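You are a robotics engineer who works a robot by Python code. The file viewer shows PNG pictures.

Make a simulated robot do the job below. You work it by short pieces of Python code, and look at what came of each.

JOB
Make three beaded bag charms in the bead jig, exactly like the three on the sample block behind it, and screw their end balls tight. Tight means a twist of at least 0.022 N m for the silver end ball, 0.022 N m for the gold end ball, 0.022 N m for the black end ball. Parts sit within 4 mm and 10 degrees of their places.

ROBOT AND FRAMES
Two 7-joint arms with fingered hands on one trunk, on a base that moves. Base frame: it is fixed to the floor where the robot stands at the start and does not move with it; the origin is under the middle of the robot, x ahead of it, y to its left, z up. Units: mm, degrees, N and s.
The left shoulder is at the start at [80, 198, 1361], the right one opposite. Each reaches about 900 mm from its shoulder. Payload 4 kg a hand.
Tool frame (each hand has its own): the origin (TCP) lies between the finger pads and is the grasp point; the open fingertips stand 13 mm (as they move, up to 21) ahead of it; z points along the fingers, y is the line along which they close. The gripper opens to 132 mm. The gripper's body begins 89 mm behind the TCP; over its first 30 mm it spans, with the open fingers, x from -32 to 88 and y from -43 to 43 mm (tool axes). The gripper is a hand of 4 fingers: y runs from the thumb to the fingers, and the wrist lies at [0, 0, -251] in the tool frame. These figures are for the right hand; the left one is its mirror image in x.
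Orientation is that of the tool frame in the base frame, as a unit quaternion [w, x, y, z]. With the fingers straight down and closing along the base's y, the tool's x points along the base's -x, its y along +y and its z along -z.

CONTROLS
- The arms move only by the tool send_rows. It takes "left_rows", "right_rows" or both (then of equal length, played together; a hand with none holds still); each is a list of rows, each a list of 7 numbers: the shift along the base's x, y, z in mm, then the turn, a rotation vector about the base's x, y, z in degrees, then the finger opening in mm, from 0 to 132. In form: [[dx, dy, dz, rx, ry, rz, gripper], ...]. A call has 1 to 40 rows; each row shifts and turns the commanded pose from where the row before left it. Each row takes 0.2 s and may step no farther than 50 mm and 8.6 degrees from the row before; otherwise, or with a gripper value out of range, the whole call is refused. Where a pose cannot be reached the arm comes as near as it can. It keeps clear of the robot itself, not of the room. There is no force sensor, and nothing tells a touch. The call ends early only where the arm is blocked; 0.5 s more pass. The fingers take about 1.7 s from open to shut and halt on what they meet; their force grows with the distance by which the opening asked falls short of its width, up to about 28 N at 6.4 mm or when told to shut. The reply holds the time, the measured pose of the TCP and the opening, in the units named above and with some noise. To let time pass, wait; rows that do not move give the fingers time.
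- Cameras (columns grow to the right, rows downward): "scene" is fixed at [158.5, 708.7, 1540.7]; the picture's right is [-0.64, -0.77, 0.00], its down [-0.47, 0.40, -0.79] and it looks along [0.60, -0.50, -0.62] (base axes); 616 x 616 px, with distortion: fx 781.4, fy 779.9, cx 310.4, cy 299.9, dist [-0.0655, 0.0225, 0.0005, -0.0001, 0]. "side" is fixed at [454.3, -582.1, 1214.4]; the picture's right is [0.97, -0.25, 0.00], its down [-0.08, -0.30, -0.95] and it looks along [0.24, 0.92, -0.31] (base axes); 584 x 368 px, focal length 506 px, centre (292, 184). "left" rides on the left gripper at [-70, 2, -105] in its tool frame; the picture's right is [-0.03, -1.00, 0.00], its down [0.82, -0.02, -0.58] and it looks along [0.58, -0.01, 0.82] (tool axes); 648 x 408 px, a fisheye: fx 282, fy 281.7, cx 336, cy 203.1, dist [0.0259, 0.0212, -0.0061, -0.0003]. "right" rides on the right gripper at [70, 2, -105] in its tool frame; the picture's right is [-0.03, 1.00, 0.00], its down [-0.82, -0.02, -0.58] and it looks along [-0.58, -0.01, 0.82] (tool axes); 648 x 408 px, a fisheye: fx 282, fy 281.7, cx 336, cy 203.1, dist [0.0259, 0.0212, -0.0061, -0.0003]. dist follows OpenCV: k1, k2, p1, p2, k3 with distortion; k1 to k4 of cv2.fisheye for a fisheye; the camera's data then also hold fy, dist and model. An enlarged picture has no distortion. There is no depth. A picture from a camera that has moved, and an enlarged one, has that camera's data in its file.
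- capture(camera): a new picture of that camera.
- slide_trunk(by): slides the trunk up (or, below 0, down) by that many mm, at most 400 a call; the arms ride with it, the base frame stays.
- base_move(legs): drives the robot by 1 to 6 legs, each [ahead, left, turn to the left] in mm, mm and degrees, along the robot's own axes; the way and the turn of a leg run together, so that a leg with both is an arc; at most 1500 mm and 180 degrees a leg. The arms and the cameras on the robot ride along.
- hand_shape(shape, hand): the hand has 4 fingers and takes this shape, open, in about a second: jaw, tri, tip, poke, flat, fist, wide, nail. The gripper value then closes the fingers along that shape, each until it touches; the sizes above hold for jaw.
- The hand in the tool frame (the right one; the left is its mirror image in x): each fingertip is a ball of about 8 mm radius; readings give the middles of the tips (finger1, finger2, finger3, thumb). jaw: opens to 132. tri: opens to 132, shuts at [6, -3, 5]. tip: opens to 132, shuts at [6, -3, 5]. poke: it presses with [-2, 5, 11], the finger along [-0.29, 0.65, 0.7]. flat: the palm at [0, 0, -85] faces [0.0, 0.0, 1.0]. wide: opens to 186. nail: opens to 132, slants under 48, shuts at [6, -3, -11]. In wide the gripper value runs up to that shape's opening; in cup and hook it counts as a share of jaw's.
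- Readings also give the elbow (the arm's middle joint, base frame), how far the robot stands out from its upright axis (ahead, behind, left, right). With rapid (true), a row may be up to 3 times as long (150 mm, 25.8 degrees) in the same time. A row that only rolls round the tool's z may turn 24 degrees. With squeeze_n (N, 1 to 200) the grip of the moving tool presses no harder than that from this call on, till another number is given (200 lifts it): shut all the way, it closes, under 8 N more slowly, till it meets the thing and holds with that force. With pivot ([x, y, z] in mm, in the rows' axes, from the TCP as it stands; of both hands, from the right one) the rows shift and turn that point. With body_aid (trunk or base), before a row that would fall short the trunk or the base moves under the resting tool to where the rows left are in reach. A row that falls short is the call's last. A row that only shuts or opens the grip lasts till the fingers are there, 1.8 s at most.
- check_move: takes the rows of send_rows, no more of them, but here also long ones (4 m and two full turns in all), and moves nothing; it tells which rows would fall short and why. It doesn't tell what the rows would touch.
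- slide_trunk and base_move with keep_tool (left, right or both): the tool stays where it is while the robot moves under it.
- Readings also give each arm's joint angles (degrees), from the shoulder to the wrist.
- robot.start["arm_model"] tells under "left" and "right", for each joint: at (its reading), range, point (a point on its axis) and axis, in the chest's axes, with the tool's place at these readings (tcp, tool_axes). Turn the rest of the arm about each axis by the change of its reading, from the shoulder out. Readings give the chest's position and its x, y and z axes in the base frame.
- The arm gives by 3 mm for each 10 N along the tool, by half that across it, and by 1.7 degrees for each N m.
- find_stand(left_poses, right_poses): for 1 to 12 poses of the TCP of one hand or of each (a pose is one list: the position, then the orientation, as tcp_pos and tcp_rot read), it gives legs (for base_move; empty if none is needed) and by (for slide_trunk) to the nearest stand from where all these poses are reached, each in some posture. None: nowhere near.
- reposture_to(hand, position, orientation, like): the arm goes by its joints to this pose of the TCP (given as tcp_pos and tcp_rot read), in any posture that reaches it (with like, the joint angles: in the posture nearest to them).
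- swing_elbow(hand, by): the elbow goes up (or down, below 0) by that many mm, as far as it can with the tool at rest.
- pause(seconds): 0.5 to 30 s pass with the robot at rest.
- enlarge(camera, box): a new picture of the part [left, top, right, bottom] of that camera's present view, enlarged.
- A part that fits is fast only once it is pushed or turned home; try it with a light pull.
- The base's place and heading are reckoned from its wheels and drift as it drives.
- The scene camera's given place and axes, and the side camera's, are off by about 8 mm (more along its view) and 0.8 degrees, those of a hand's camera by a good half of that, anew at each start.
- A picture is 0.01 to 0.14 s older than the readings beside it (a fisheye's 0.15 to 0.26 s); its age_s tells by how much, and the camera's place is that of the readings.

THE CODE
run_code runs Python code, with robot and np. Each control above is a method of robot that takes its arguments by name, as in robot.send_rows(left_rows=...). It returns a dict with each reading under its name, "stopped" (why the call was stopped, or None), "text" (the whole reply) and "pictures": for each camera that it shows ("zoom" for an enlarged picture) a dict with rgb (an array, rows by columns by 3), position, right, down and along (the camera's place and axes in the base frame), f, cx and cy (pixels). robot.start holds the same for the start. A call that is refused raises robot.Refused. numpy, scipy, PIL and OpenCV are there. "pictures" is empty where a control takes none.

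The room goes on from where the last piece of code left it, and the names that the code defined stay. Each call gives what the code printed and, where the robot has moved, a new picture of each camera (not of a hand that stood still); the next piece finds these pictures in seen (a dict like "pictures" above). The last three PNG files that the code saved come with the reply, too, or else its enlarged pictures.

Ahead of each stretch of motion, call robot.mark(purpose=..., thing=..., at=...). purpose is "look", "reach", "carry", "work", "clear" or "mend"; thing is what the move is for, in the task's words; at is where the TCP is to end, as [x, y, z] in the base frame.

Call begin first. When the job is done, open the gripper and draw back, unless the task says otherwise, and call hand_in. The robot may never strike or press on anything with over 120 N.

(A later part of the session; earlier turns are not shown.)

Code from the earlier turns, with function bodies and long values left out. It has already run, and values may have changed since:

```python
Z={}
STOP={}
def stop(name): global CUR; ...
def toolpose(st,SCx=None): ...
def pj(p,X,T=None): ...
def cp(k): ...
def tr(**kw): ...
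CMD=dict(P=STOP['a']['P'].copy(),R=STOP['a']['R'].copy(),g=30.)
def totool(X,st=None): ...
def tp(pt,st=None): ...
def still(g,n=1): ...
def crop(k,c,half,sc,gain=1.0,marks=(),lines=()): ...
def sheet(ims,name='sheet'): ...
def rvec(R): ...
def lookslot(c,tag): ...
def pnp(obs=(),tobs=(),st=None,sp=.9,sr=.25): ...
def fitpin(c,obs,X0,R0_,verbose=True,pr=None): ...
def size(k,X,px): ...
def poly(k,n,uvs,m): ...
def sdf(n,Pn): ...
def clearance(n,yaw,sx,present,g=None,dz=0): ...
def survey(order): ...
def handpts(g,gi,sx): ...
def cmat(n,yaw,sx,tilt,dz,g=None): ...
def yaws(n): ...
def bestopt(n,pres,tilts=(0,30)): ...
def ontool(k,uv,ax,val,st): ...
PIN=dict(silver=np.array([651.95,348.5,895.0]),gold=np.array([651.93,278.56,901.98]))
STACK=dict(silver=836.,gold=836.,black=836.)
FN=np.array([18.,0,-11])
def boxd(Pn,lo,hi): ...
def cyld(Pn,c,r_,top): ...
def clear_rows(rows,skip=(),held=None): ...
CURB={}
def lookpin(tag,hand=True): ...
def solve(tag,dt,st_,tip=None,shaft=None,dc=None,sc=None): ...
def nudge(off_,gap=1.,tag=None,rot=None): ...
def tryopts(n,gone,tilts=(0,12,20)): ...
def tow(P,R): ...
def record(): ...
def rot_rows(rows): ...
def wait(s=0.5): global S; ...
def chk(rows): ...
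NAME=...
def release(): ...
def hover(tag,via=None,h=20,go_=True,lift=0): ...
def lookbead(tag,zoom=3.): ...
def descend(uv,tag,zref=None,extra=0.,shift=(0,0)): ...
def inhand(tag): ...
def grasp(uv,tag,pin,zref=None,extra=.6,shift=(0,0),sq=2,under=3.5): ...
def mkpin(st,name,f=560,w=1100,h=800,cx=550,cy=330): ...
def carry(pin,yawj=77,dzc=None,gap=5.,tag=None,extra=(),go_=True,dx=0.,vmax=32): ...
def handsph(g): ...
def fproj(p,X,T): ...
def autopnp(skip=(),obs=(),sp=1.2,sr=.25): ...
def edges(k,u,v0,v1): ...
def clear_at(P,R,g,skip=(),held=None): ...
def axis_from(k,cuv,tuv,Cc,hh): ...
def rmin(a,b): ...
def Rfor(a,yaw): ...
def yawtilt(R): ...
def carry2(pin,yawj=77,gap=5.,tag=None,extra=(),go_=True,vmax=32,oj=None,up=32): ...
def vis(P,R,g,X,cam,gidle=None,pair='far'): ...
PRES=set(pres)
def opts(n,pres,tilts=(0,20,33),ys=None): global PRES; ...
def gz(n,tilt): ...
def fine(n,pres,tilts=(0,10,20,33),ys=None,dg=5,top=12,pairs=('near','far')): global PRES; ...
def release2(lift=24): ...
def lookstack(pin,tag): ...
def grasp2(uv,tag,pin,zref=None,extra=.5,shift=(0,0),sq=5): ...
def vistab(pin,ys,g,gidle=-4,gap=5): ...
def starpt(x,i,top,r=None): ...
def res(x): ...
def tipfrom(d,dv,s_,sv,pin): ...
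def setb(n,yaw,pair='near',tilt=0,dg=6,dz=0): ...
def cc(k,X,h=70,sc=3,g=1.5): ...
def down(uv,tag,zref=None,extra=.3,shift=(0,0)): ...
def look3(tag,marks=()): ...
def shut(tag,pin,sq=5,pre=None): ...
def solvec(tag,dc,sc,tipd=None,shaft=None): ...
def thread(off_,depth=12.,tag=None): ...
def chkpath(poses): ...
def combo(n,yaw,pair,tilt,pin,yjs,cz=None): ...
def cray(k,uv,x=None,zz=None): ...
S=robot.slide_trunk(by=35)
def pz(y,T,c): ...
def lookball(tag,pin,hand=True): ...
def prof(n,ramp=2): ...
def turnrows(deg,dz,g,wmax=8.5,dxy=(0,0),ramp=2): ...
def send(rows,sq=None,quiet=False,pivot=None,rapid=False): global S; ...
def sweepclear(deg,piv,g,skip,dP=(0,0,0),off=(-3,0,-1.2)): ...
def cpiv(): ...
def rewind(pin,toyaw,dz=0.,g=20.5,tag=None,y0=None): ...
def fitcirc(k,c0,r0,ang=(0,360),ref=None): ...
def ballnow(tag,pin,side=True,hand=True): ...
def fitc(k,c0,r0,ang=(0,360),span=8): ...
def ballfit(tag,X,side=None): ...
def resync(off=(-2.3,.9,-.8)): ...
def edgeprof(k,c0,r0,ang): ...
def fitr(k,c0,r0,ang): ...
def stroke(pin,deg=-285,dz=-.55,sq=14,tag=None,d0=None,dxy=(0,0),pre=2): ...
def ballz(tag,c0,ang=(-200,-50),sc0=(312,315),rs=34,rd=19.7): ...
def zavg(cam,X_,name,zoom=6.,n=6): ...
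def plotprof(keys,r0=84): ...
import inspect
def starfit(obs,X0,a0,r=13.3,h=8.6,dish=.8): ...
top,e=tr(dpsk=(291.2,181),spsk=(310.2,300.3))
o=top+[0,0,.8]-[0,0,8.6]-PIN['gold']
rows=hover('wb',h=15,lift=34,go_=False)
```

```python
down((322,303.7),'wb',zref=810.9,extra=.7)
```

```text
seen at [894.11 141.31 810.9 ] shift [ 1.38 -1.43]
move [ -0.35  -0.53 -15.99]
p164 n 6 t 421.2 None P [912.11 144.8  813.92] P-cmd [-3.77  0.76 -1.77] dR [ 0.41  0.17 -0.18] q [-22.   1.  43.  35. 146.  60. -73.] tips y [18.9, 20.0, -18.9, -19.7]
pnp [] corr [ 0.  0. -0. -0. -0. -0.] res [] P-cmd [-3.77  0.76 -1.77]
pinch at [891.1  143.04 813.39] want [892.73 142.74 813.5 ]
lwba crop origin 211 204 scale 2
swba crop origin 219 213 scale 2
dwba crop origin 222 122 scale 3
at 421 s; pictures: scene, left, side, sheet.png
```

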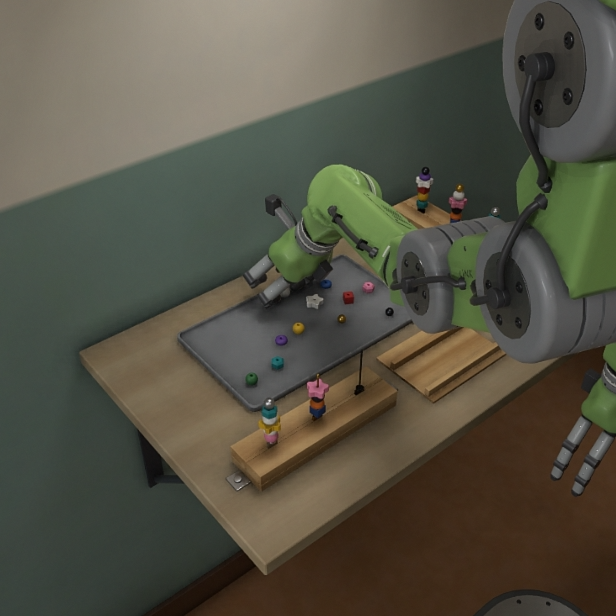

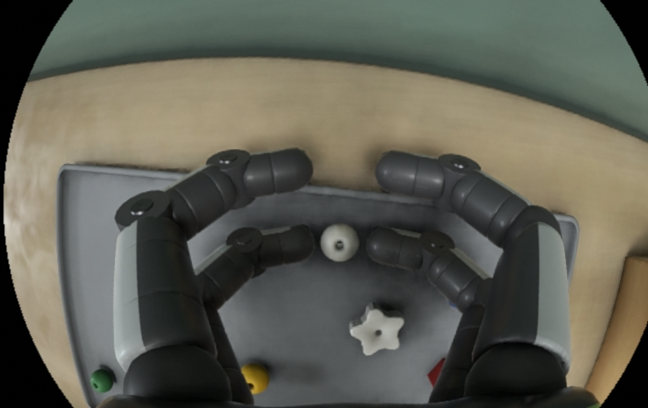

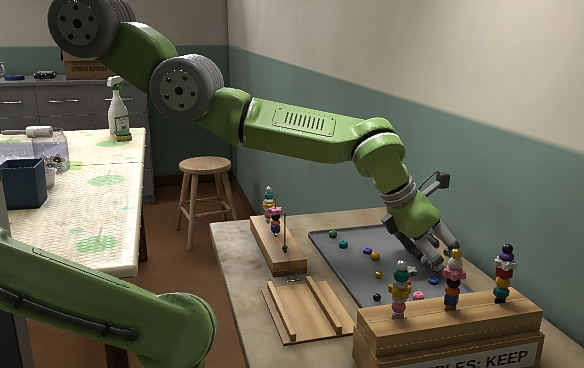

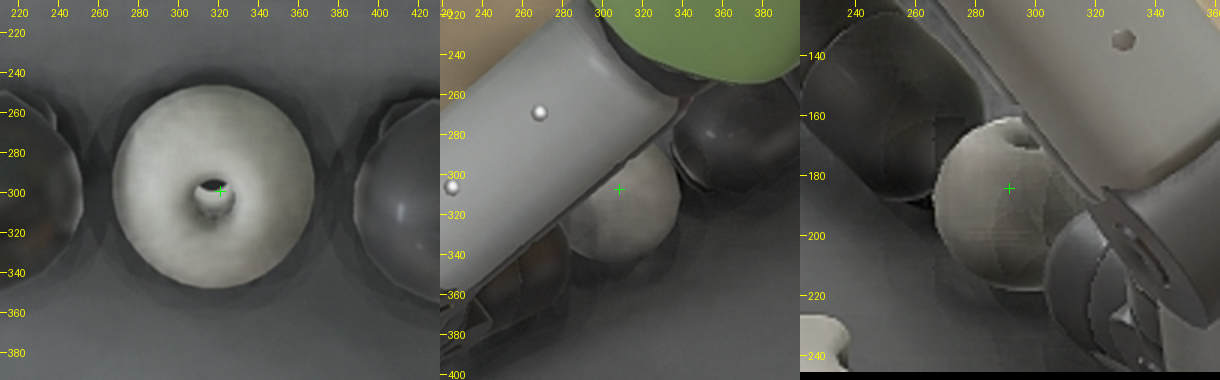

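```python
shut('wb','gold',sq=5,pre=[[.7,0,-.4,0,0,0,CURB['g']]]+still(0,2))
```

```text
p166 n 6 t 425.3 None P [911.54 143.65 823.87] P-cmd [-5.04 -0.39 -3.42] dR [ 0.64  0.37 -0.2 ] q [-22.  -0.  45.  36. 146.  62. -74.] tips y [3.5, 13.5, -14.4, -7.4]
lwbb crop origin 211 204 scale 2
swbb crop origin 220 214 scale 2
dwbb crop origin 222 123 scale 3
[[-18.3, 3.5, -11.1], [18.3, 13.5, -10.1], [17.8, -14.4, -11.7], [-17.2, -7.4, -11.2]]
at 425 s; pictures: scene, left, side, sheet.png
```

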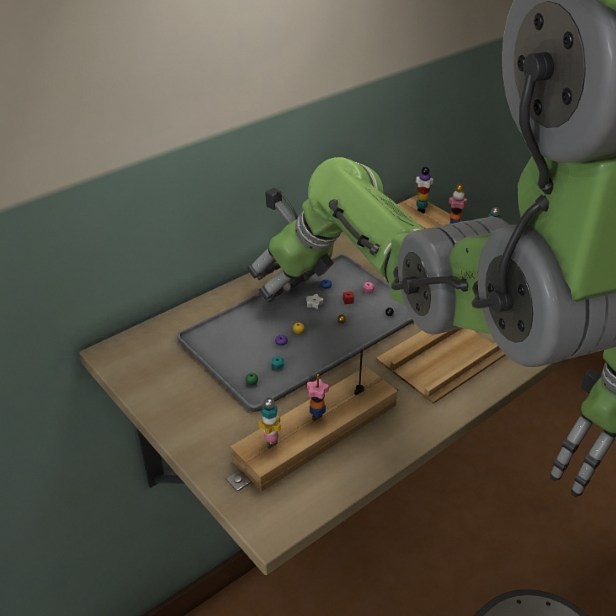

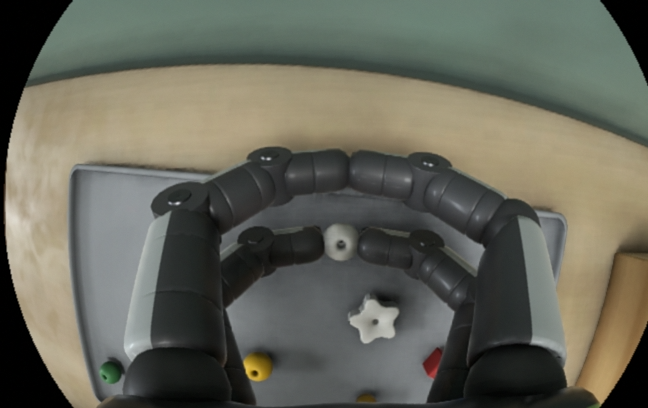

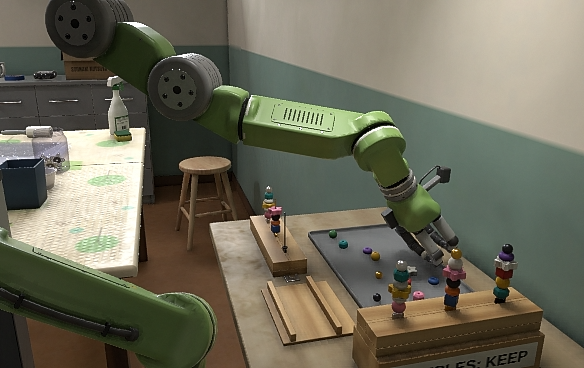

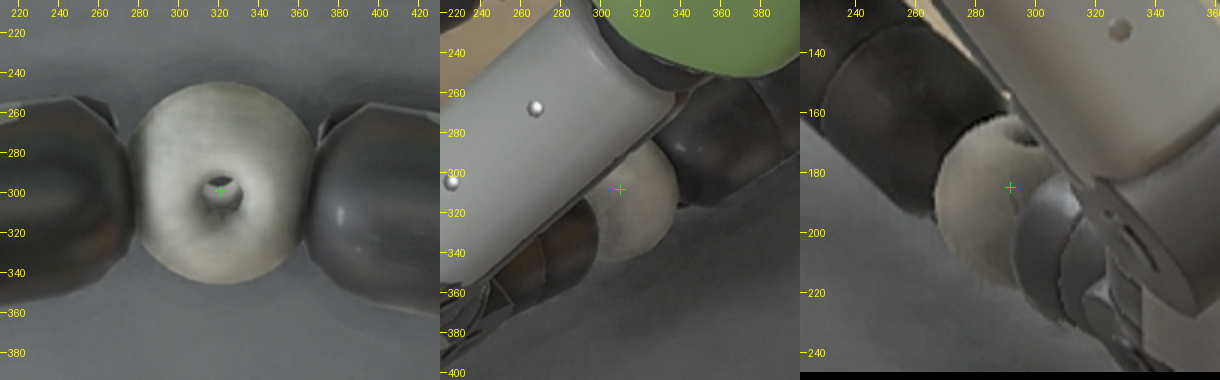

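```python
CURB['c']=np.array([18.3,-.6,-9.0])
PIN['gold']=np.array([651.62,278.95,901.94])
carry2('gold',104,gap=4.5,oj=(np.array([-3.5,-.3,-3.2]),np.eye(3)),tag='wbj')
```

```text
rows 19 clear (18.0, 'rim', 0)
p167 n 19 t 429.2 None P [645.93 299.68 917.07] P-cmd [-3.72  0.91 -2.65] dR [-0.2   0.25 -0.2 ] q [-22. -39.  79.  54.  94. 146. -30.] tips y [3.5, 14.5, -14.4, -7.4]
dwbj crop origin 250 134 scale 5
swbj crop origin 241 225 scale 3
lwbj crop origin 234 166 scale 2
pred top: side [288.45 145.28] scene [304.01 263.78]  tip: side [290.62 208.99] scene [306.56 336.3 ]
at 429 s; pictures: scene, left, side, sheet.png
```

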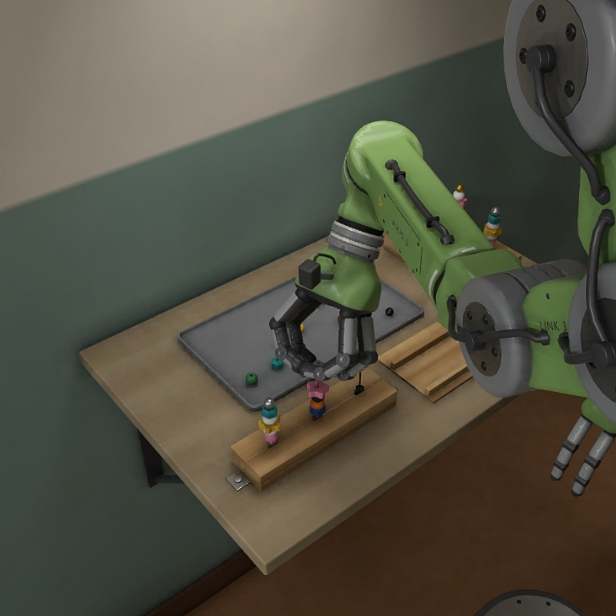

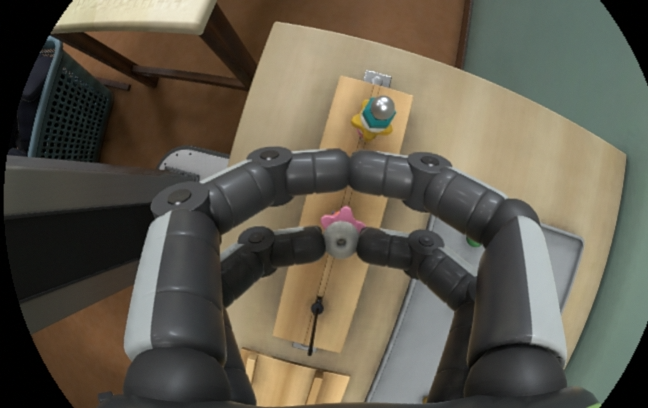

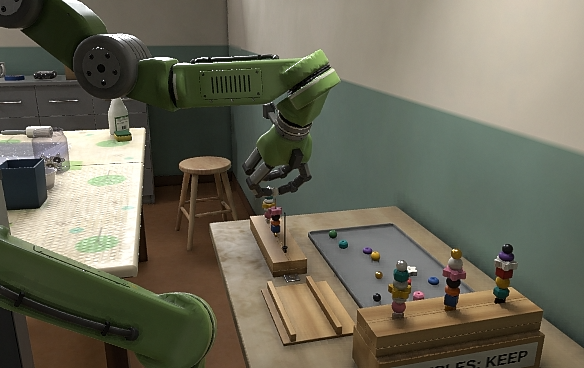

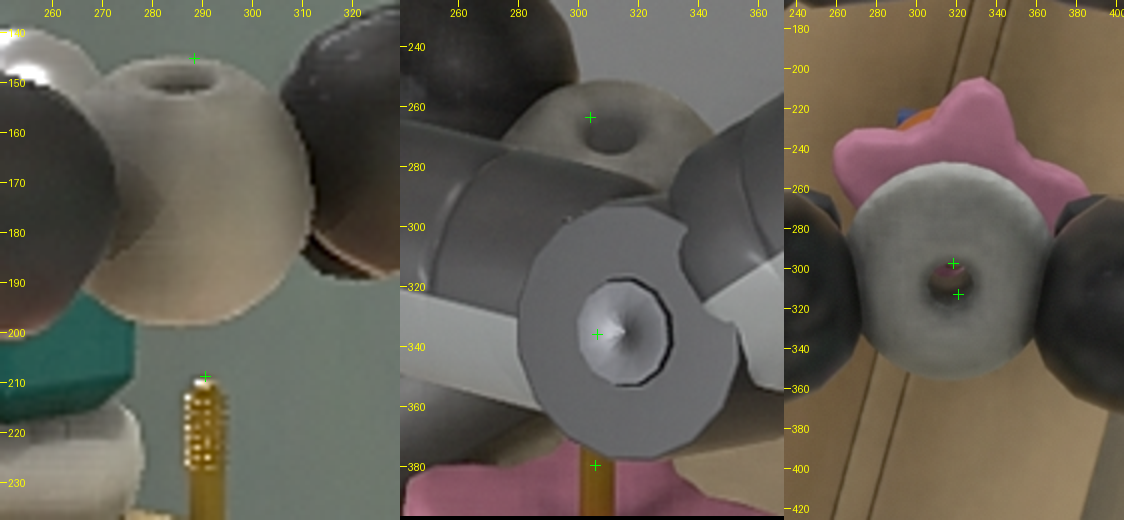

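```python
o=solve('wbj',(286,148.8),(311,266.5),(290.6,209.2),(306.2,388))
assert np.linalg.norm(o[:2])<2.5
thread(o,12.5,'wbt')
```

```text
tip [651.55 278.7  901.95] bottom-tip [-1.19  0.41  4.38] tilt deg [0. 0.] err [0.1, 0.1]
p168 n 9 t 431.1 None P [647.09 299.46 899.62] P-cmd [-3.76  1.11 -3.21] dR [-0.31  0.24 -0.2 ] q [-22. -36.  74.  54.  96. 143. -27.] tips y [3.5, 14.5, -14.4, -7.4]
dwbt crop origin 252 160 scale 5
swbt crop origin 240 255 scale 3
lwbt crop origin 231 175 scale 2
pred top: side [292.57 198.41] scene [300.18 324.8 ]  tip: side [290.58 209.23] scene [307.75 335.9 ]
at 431 s; pictures: scene, left, side, sheet.png
```

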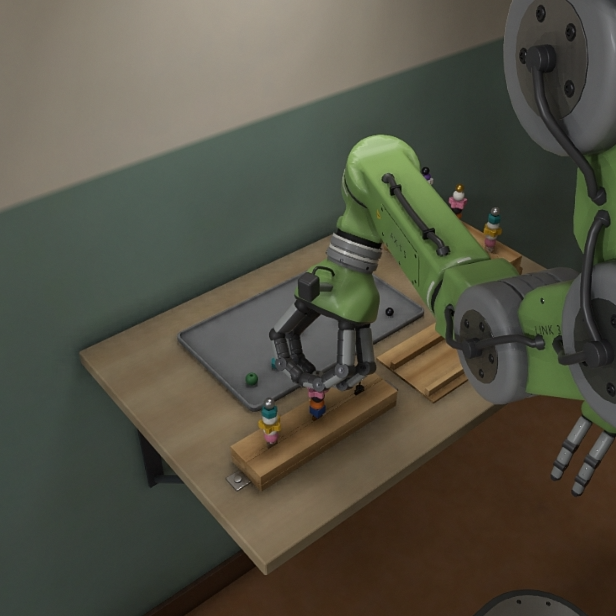

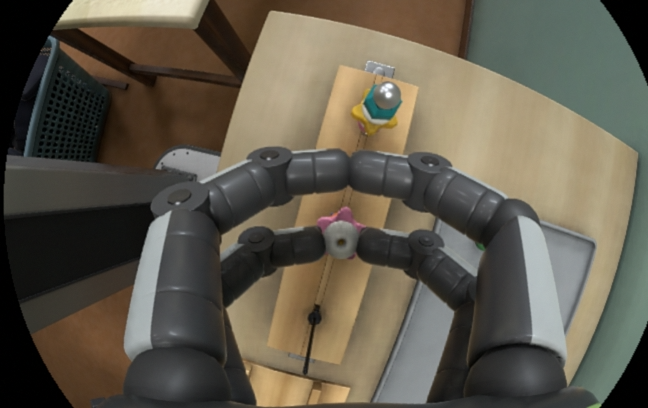

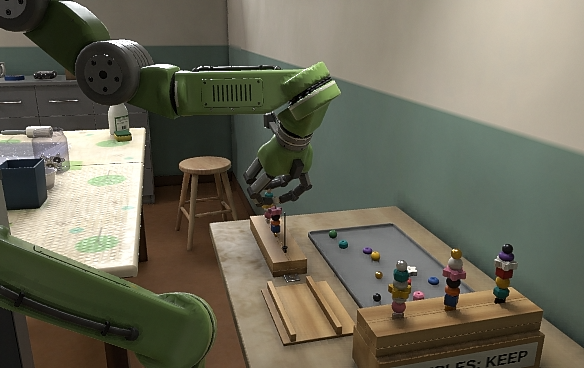

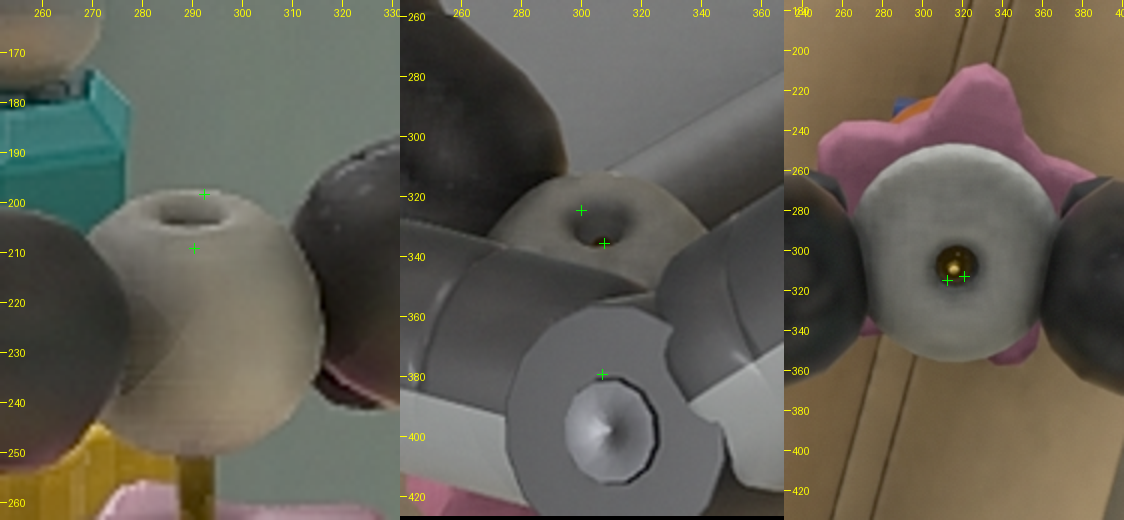

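```python
release2(24)
sheet(lookstack('gold','wb'))
print(fine('gold',PRES,tilts=(0,),dg=6,pairs=('far',),top=20))
```

```text
p169 n 5 t 433.4 None P [646.43 297.6  922.97] P-cmd [-4.41 -0.75 -3.86] dR [-0.41  0.3  -0.02] q [-22. -39.  80.  53.  93. 147. -31.] tips y [19.7, 18.8, -19.9, -18.8]
dswb crop origin 232 60 scale 2
sswb crop origin 239 183 scale 2
['175/0f:14.1rim(m20)', '170/0f:11.5rim(m21)', '180/0f:10.9red(m20)', '165/0f:9.1rim(m21)', '185/0f:7.3red(m20)', '160/0f:7.3rim(m21)', '155/0f:5.9rim(m21)', '150/0f:5.0rim(m21)', '145/0f:4.5rim(m20)', '130/0f:4.3rim(m20)', '140/0f:4.2rim(m20)', '135/0f:4.2rim(m20)', '75/0f:3.8wstar(m20)', '190/0f:3.7red(m20)', '95/0f:3.6wstar(m20)', '80/0f:3.4wstar(m20)', '90/0f:3.2wstar(m20)', '105/0f:3.1wstar(m20)', '100/0f:3.1wstar(m20)', '85/0f:3.0wstar(m20)']
at 433 s; pictures: scene, left, side, sheet.png
```

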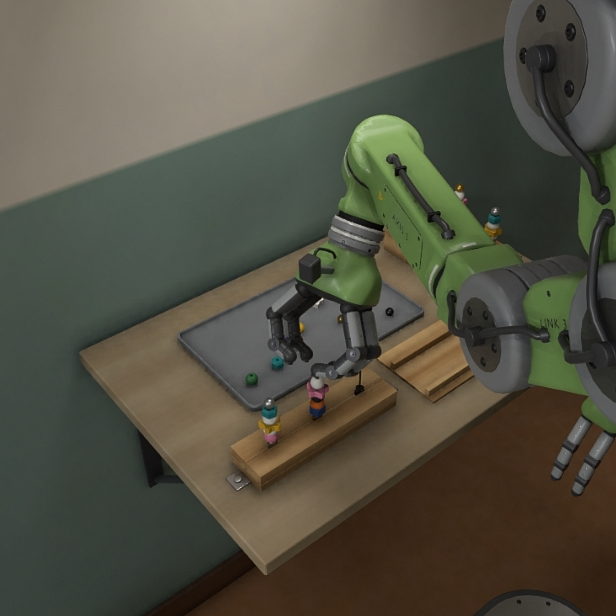

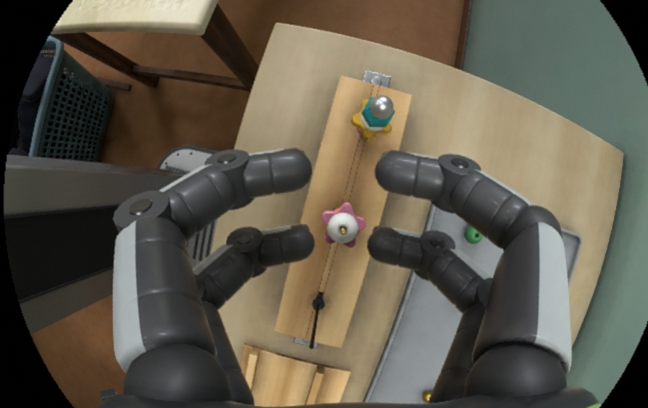

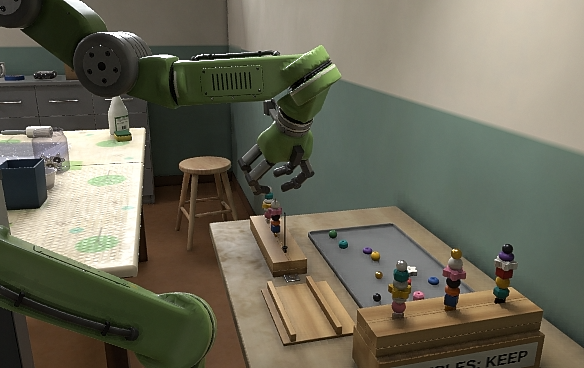

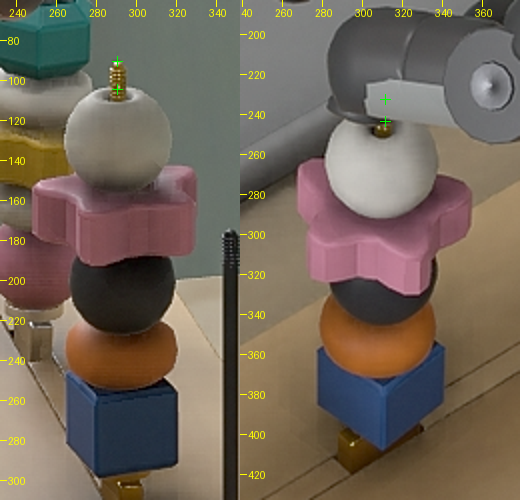

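```python
print(tipfrom('dswb',(290.3,91),'sswb',(309.7,248),'gold'))
setb('gold',175,'far',0,dg=7)
hover('ge',h=15)
autopnp(skip=('gold',))
print(tp(FN))
```

```text
[651.58 279.26 901.95]
rows 15 clear (10.2, 'gold', 12)
p170 n 15 t 436.4 None P [771.92 116.36 816.07] P-cmd [-4.4  -0.64 -1.73] dR [-0.22 -0.1  -0.34] q [-24.   4.  28.  60. 143. 112.  71.] tips y [19.7, 17.8, -19.0, -18.5]
lge crop origin 194 213 scale 3
predicted top hole [318.98 307.86]
pnp ['bdon', 'teal2'] corr [ 0.58  0.11 -0.15 -0.2  -0.06  0.15] res [ 0.3  0.3 -0.3 -0.2] P-cmd [-3.82 -0.53 -1.88]
[790.4  114.92 826.98]
at 436 s; pictures: scene, left, side, sheet.png
```

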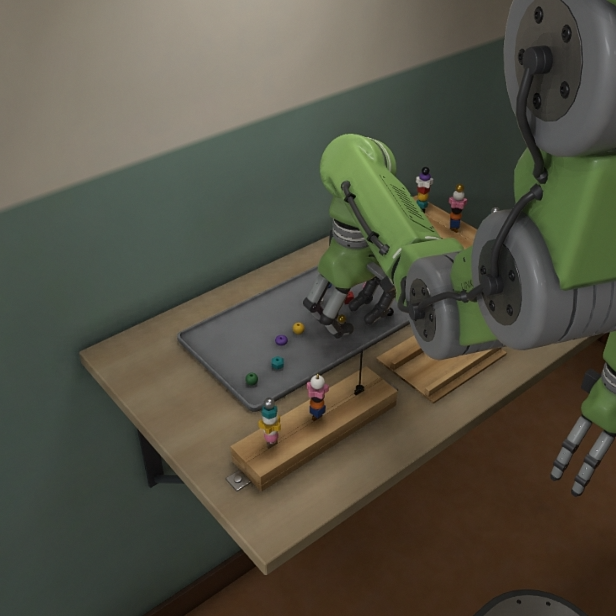

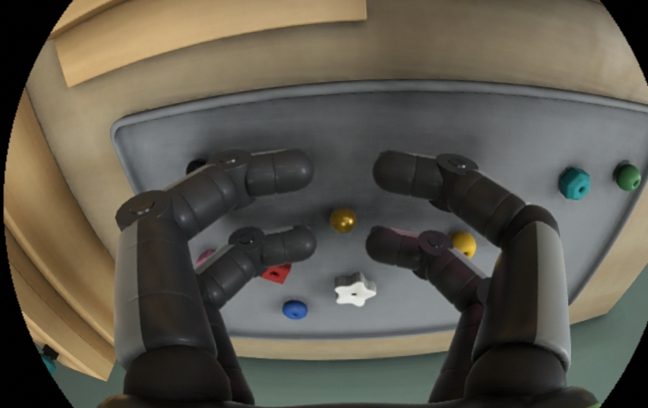

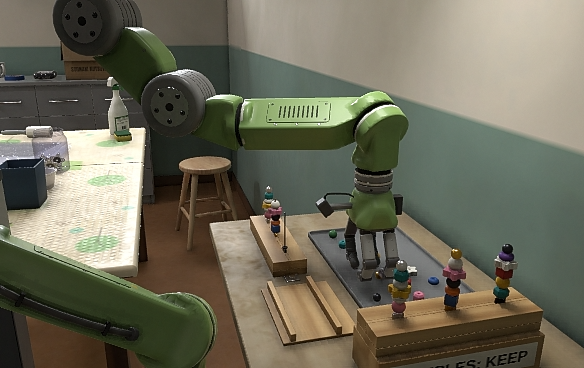

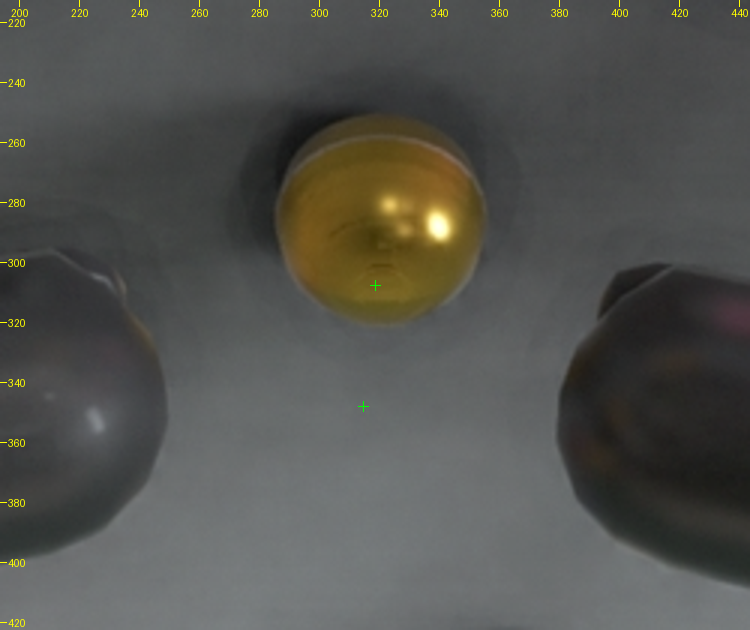

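```python
down((320.7,285.7),'ge',zref=808.7,extra=0,shift=(-.8,.07))
```

```text
seen at [792.13 115.97 808.7 ] shift [0.37 0.54]
move [  0.92   1.12 -15.78]
p171 n 6 t 437.7 None P [773.92 118.29 800.39] P-cmd [-3.33  0.18 -1.63] dR [-0.28 -0.2  -0.36] q [-23.   6.  26.  58. 145. 109.  73.] tips y [17.7, 17.8, -19.0, -18.5]
pnp ['bdon', 'teal2'] corr [-0.4   0.11 -0.2  -0.15 -0.03  0.15] res [ 0.1  0.1 -0.1 -0.2] P-cmd [-3.73  0.29 -1.83]
pinch at [791.4  116.85 811.27] want [791.76 115.43 811.2 ]
lgea crop origin 211 204 scale 2
sgea crop origin 216 212 scale 2
dgea crop origin 223 122 scale 3
at 438 s; pictures: scene, left, side, sheet.png
```

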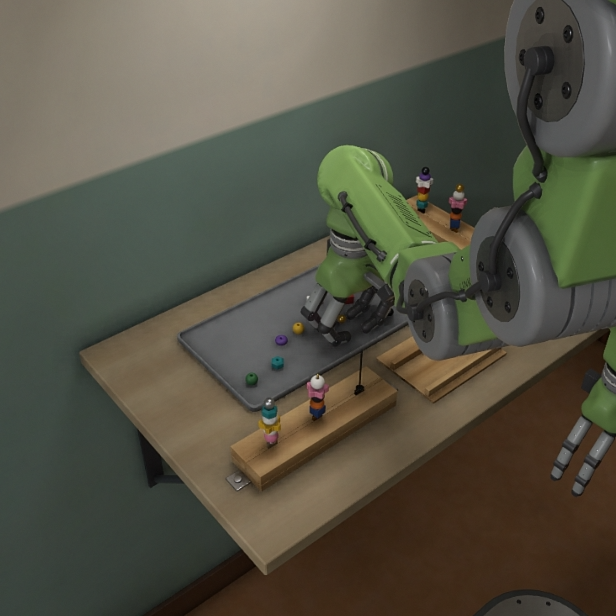

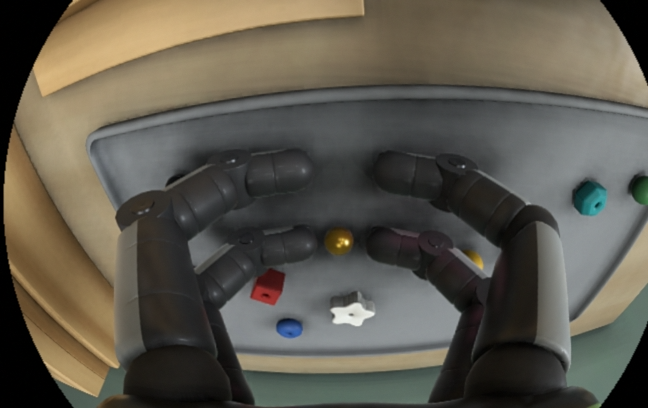

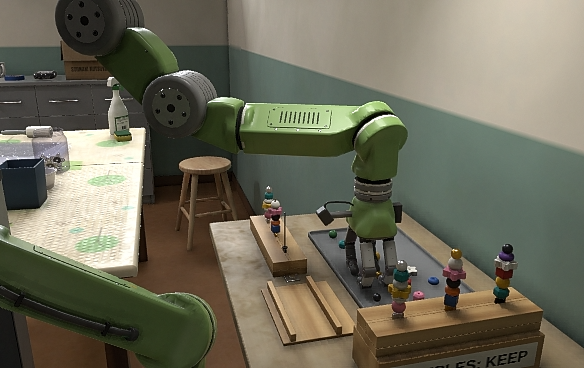

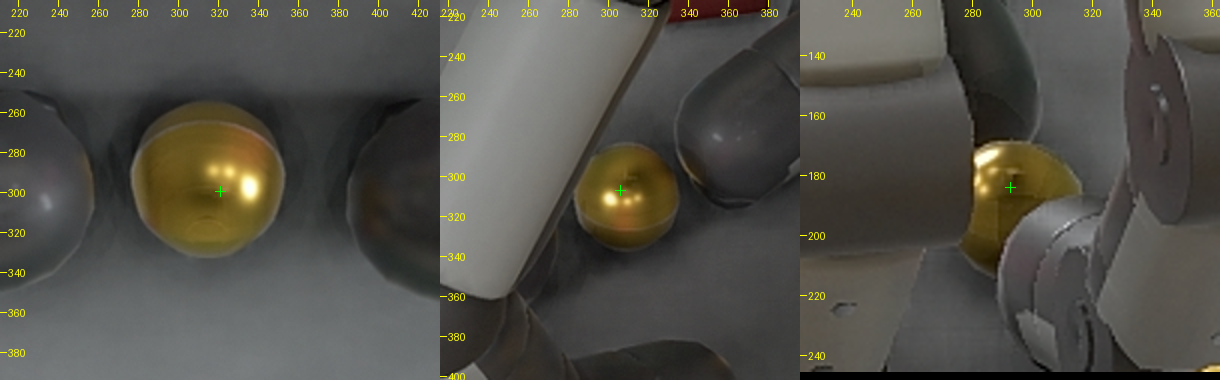

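```python
c=cray('lgea',(314.7,293.3),zz=-8.5);print(c)
P,R=toolpose(CUR);d=R@np.array([c[0]-18.8,c[1]+.1,0]);print(d)
b=CURB;b['a']=R.T@np.array([0,0,1.])
send([[d[0],d[1],0,0,0,0,b['g']]]+still(0,6),sq=14)
sheet(look3('geb'));print(S['left_fingertips'])
```

```text
[18.97  1.02 -8.5 ]
[ 0.06 -1.13  0.01]
p172 n 7 t 439.6 None P [774.01 117.58 800.01] P-cmd [-3.31  0.59 -2.01] dR [-0.26 -0.08 -0.24] q [-24.   6.  26.  58. 145. 108.  73.] tips y [4.0, 11.3, -11.6, -6.8]
lgeb crop origin 211 204 scale 2
sgeb crop origin 217 213 scale 2
dgeb crop origin 223 121 scale 3
[[-17.4, 4.0, -12.5], [17.6, 11.3, -12.7], [17.7, -11.6, -12.1], [-17.9, -6.8, -12.1]]
at 440 s; pictures: scene, left, side, sheet.png
```

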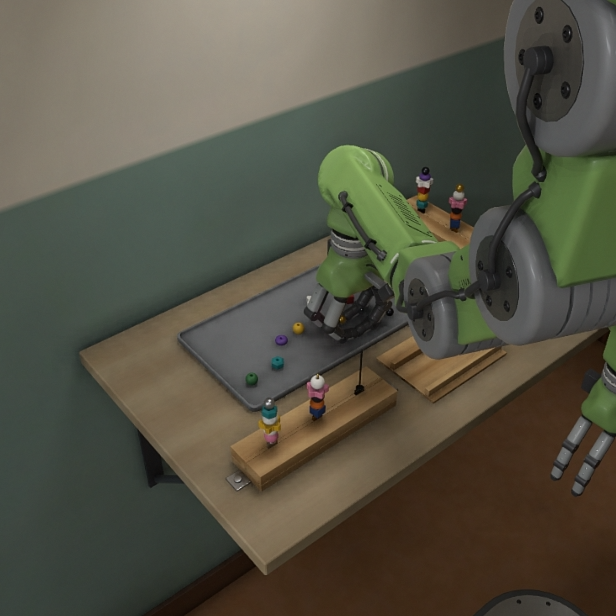

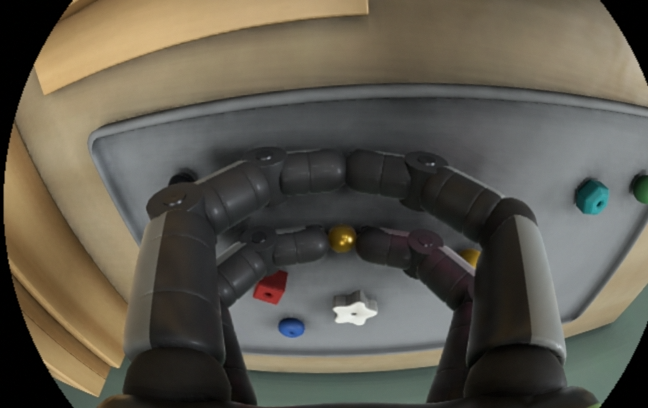

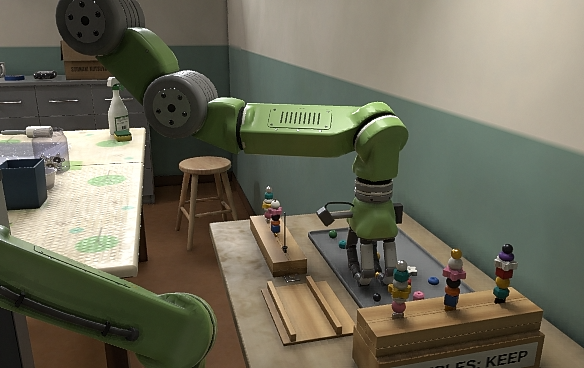

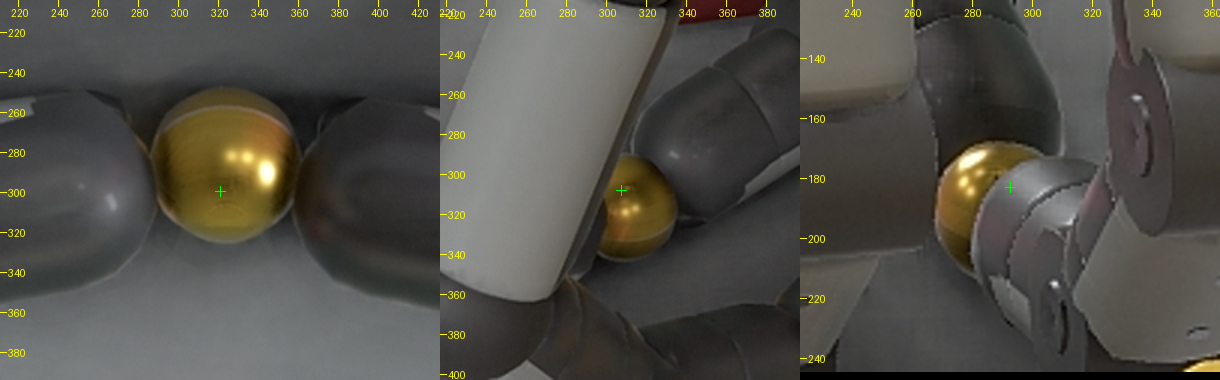

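```python
ks=[k for k in Z if k[0]=='l'];print([(k,Z[k]['stop']) for k in ks[-60:]])
```

```text
[('lsbz', 'p109'), ('lsbz2', 'p110'), ('lsbz3', 'p111'), ('lsbz4', 'p112'), ('lsb6', 'p113'), ('lsb6z', 'p113'), ('lsb7', 'p114'), ('lsb8', 'p115'), ('lsb9', 'p116'), ('lsc1', 'p117'), ('lsc2', 'p118'), ('lsc3', 'p119'), ('lsc4', 'p120'), ('lsc5', 'p121'), ('lsc6', 'p122'), ('lsc7', 'p123'), ('lsc8', 'p124'), ('lsc9', 'p125'), ('lsd1', 'p126'), ('lsd2', 'p127'), ('lsd3', 'p128'), ('lsd4', 'p129'), ('lsd6', 'p130'), ('lsd7', 'p131'), ('lsd8', 'p132'), ('lse2', 'p134'), ('lse3', 'p135'), ('lse4', 'p136'), ('lse5', 'p137'), ('lse6', 'p138'), ('lse7', 'p139'), ('lsf1', 'p140'), ('lsf2', 'p141'), ('lsf3', 'p142'), ('lsf4', 'p143'), ('lt0', 'p144'), ('lsf5', 'p144'), ('lt1_', 'p145'), ('lsf6', 'p145'), ('ls20', 'p146'), ('lkb', 'p147'), ('lkba', 'p148'), ('lkbb', 'p150'), ('lkbj', 'p151'), ('lkbt', 'p152'), ('lps', 'p154'), ('lpsa', 'p155'), ('lpsb', 'p156'), ('lpsc', 'p157'), ('lpsj', 'p158'), ('lpsk', 'p159'), ('lpst', 'p160'), ('lwb', 'p163'), ('lwba', 'p164'), ('lwbb', 'p166'), ('lwbj', 'p167'), ('lwbt', 'p168'), ('lge', 'p170'), ('lgea', 'p171'), ('lgeb', 'p172')]
at 440 s; pictures: none, as the robot has not moved
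```

```python
print([(k,Z[k]['stop']) for k in ks[-72:-58]])
sel=[k for k in ks if Z[k]['stop'] in('p105','p106','p107','p108','p109')]
def inh(k):
    P,R=toolpose(Z[k]['stop']);X=P+R@np.array([18.8,0,-9]);u=pj(Z[k],X);sc_=Z[k]['f']/846
    return crop(k,u,(int(70*sc_),int(70*sc_)),2 if sc_<1.3 else 1,1.3,marks=[X])
sheet([inh(k) for k in sel[-5:]+['lgeb']]);print(sel,[STOP[Z[k]['stop']]['tips'].tolist() for k in sel[-3:]])
```

```text
[('lbc1', 'p96'), ('lbc2', 'p97'), ('lor', 'p99'), ('lora', 'p100'), ('lor2', 'p101'), ('lor3', 'p102'), ('lor4', 'p103'), ('lor5', 'p104'), ('lor6', 'p105'), ('lsb', 'p107'), ('lsba', 'p108'), ('lsb2', 'p109'), ('lsbz', 'p109'), ('lsbz2', 'p110')]
lor6 crop origin 255 243 scale 2
lsb crop origin 250 269 scale 2
lsba crop origin 261 235 scale 2
lsb2 crop origin 261 235 scale 2
lsbz crop origin 190 167 scale 1
lgeb crop origin 261 235 scale 2
['lor6', 'lsb', 'lsba', 'lsb2', 'lsbz'] [[[-17.0, 16.8, -10.7], [18.3, 18.8, -11.1], [18.5, -18.3, -10.8], [-18.6, -18.8, -11.3]], [[-18.5, 3.9, -11.6], [18.1, 10.8, -12.6], [17.3, -10.9, -11.9], [-17.7, -6.9, -11.5]], [[-18.5, 3.9, -11.6], [18.1, 10.8, -12.6], [17.3, -10.9, -11.9], [-17.7, -6.9, -11.5]]]
at 440 s; pictures: sheet.png
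```

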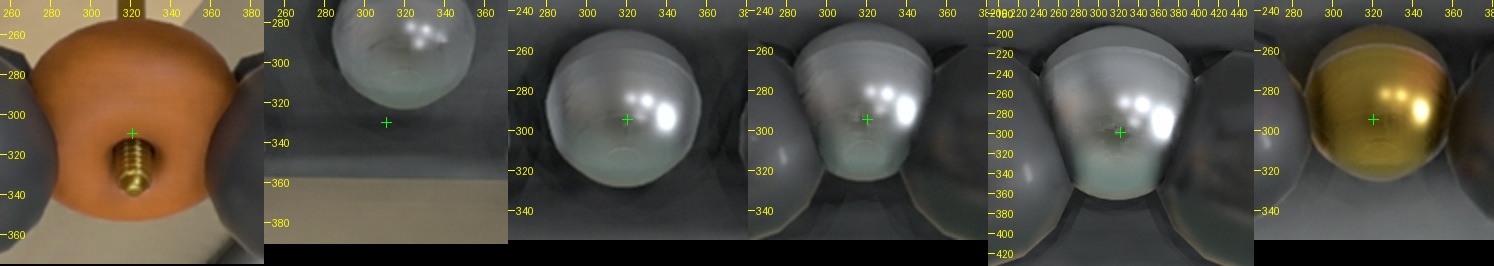

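```python
robot.mark(purpose='carry',thing=NAME['gold'],at=list(PIN['gold']+[0,0,-8]))
send([[0,0,d,0,0,0,0] for d in(0,0,0,2,4,4,2,0,0)])
sheet(look3('gec'));print(S['left_fingertips'])
```

```text
p173 n 9 t 441.5 None P [773.9  117.6  810.89] P-cmd [-3.41  0.61 -3.13] dR [-0.2  -0.14 -0.39] q [-23.   5.  28.  59. 144. 111.  71.] tips y [4.0, 10.1, -11.6, -6.8]
lgec crop origin 211 204 scale 2
sgec crop origin 219 212 scale 2
dgec crop origin 222 122 scale 3
[[-17.4, 4.0, -12.5], [17.6, 10.1, -12.3], [17.7, -11.6, -12.1], [-17.9, -6.8, -12.1]]
at 442 s; pictures: scene, left, side, sheet.png
```

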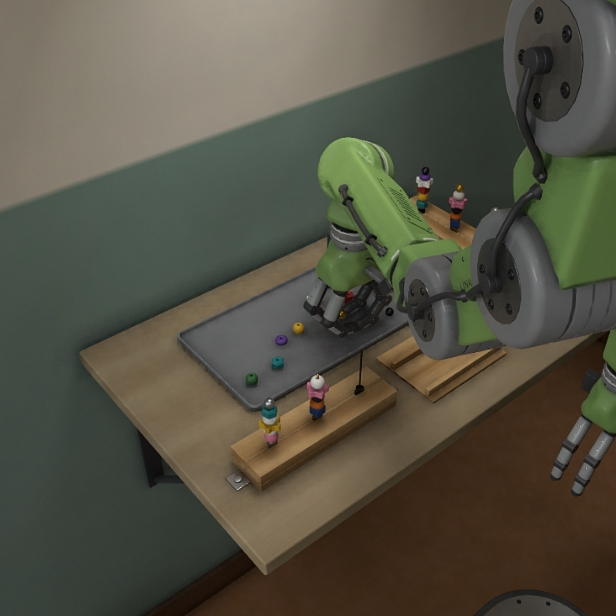

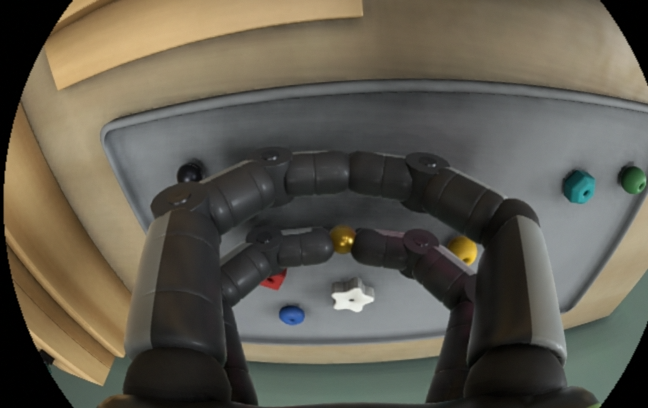

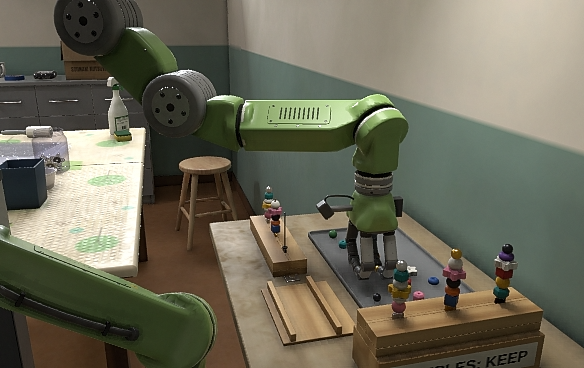

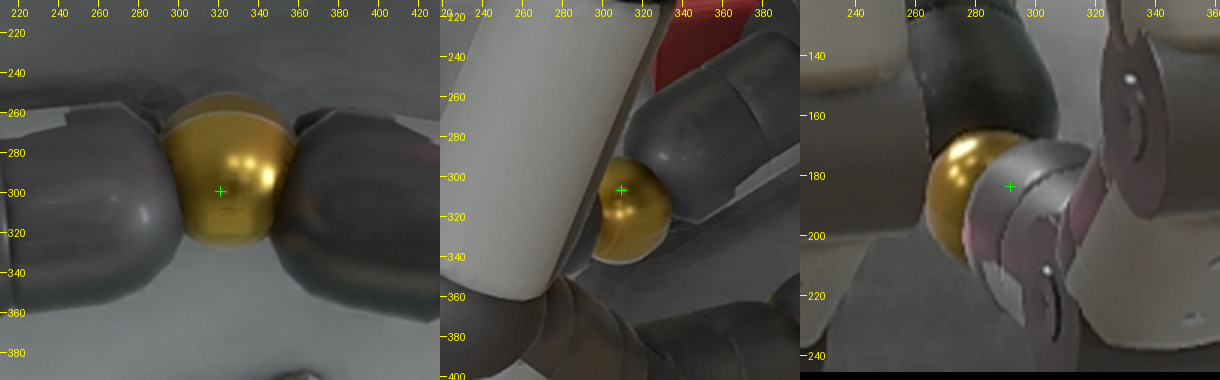

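```python
C,e=tr(dgec=(286.5,187.5),lgec=(325,289),sgec=(307,317));print(C,e,totool(C))
CURB['c']=totool(C);PIN['gold']=np.array([651.58,279.2,901.95])
vistab('gold',[105,115,125],6,gap=4)
carry2('gold',115,gap=4,oj=(np.array([-3.8,0,-3.0]),np.eye(3)),tag='gej')
```

```text
[790.95 117.06 820.22] [0.2, 0.4, 0.4] [17.04 -1.04 -9.28]
105 {'scene': [2.7, 3.1, 1.7], 'side': [2.7, 5.4, 11.1]} [10.2, 'silverstack']
115 {'scene': [2.7, 4.4, 2.0], 'side': [2.7, 4.1, 10.0]} [5.3, 'silverstack']
125 {'scene': [2.7, 5.6, 2.6], 'side': [1.9, 2.7, 8.9]} [-0.6, 'silverstack']
rows 14 clear (13.8, 'silverstack', 11)
p174 n 14 t 445.1 None P [643.59 293.68 902.64] P-cmd [-3.61 -0.46 -2.75] dR [-0.36  0.28 -0.15] q [  1. -43.  63.  84. 132. 132. -25.] tips y [4.0, 10.1, -11.6, -6.8]
dgej crop origin 251 139 scale 5
sgej crop origin 245 228 scale 3
lgej crop origin 235 135 scale 2
pred top: side [290.95 160.57] scene [310.51 276.68]  tip: side [290.32 208.71] scene [308.61 336.94]
at 445 s; pictures: scene, left, side, sheet.png
```

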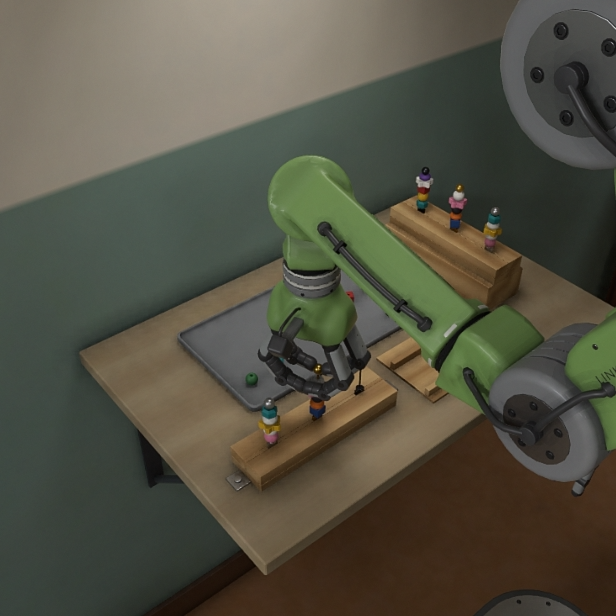

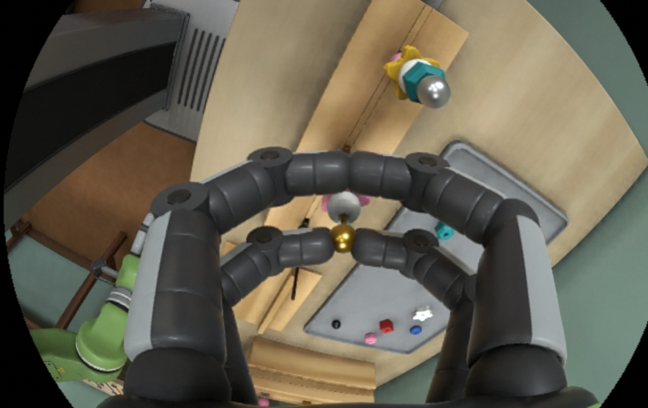

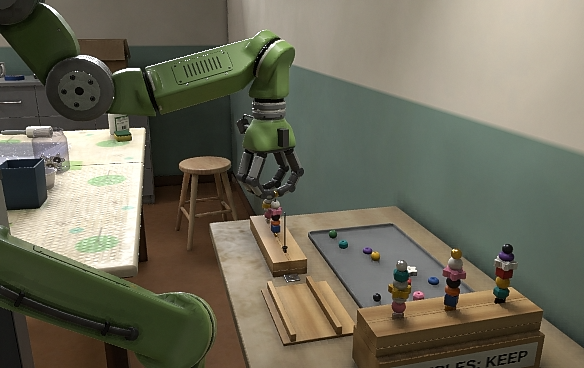

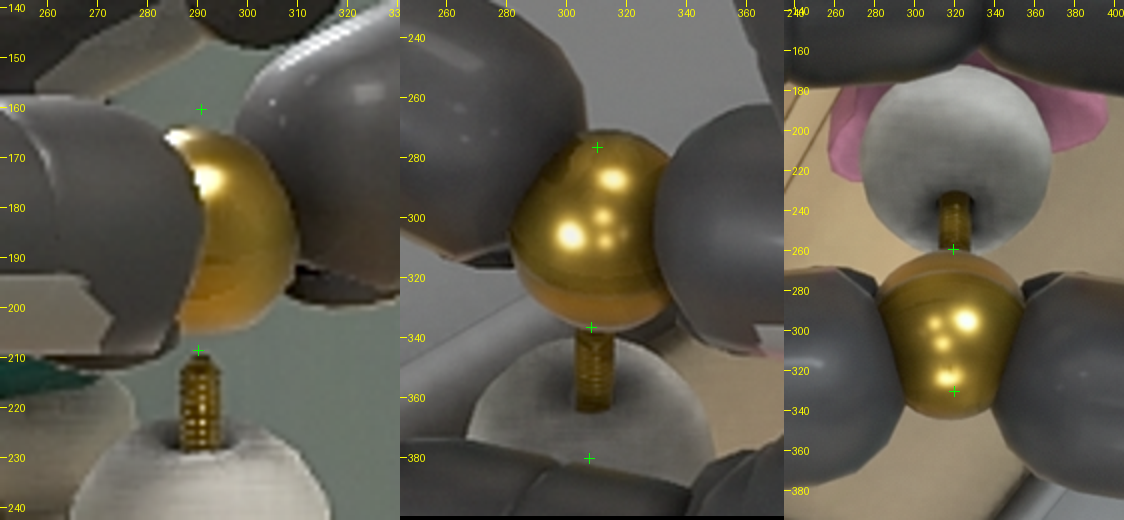

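```python
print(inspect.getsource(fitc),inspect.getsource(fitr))
def rad(k,X,r=6.6): 
    c=cp(k);return Z[k]['f']*r/np.linalg.norm(X-np.array(Z[k]['position']))
T=PIN['gold'];print(rad('dgej',T),rad('sgej',T),rad('ds20',PIN['silver']),rad('ss20',PIN['silver']))
o=solvec('gej',(289.3,184.6),(314.2,304.4),(290.5,209.5),(309.3,350))
```

```text
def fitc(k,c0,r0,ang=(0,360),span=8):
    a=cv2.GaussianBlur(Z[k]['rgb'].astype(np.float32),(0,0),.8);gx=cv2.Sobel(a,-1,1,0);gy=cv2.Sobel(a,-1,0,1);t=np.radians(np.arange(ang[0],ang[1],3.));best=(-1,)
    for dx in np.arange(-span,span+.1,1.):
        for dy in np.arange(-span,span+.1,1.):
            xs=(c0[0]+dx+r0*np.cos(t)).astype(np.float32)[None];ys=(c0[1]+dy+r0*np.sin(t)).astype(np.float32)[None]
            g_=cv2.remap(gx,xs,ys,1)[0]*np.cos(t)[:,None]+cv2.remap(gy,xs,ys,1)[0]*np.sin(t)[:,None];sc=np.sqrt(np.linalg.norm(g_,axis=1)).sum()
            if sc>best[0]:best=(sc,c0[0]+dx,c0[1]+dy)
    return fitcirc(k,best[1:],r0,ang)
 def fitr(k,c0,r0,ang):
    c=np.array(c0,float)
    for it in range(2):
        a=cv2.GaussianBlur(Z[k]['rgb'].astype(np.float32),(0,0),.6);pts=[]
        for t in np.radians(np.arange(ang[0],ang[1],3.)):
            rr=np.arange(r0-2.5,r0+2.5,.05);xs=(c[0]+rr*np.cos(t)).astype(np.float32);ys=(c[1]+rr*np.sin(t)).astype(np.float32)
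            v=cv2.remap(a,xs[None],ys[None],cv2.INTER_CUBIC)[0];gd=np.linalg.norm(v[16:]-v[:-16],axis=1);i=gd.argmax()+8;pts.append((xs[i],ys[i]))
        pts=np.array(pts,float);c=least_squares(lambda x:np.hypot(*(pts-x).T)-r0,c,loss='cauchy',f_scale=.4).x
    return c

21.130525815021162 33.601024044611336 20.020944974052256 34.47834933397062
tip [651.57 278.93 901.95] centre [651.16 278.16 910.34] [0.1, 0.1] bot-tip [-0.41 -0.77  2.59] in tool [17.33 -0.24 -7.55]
at 445 s; pictures: none, as the robot has not moved
```

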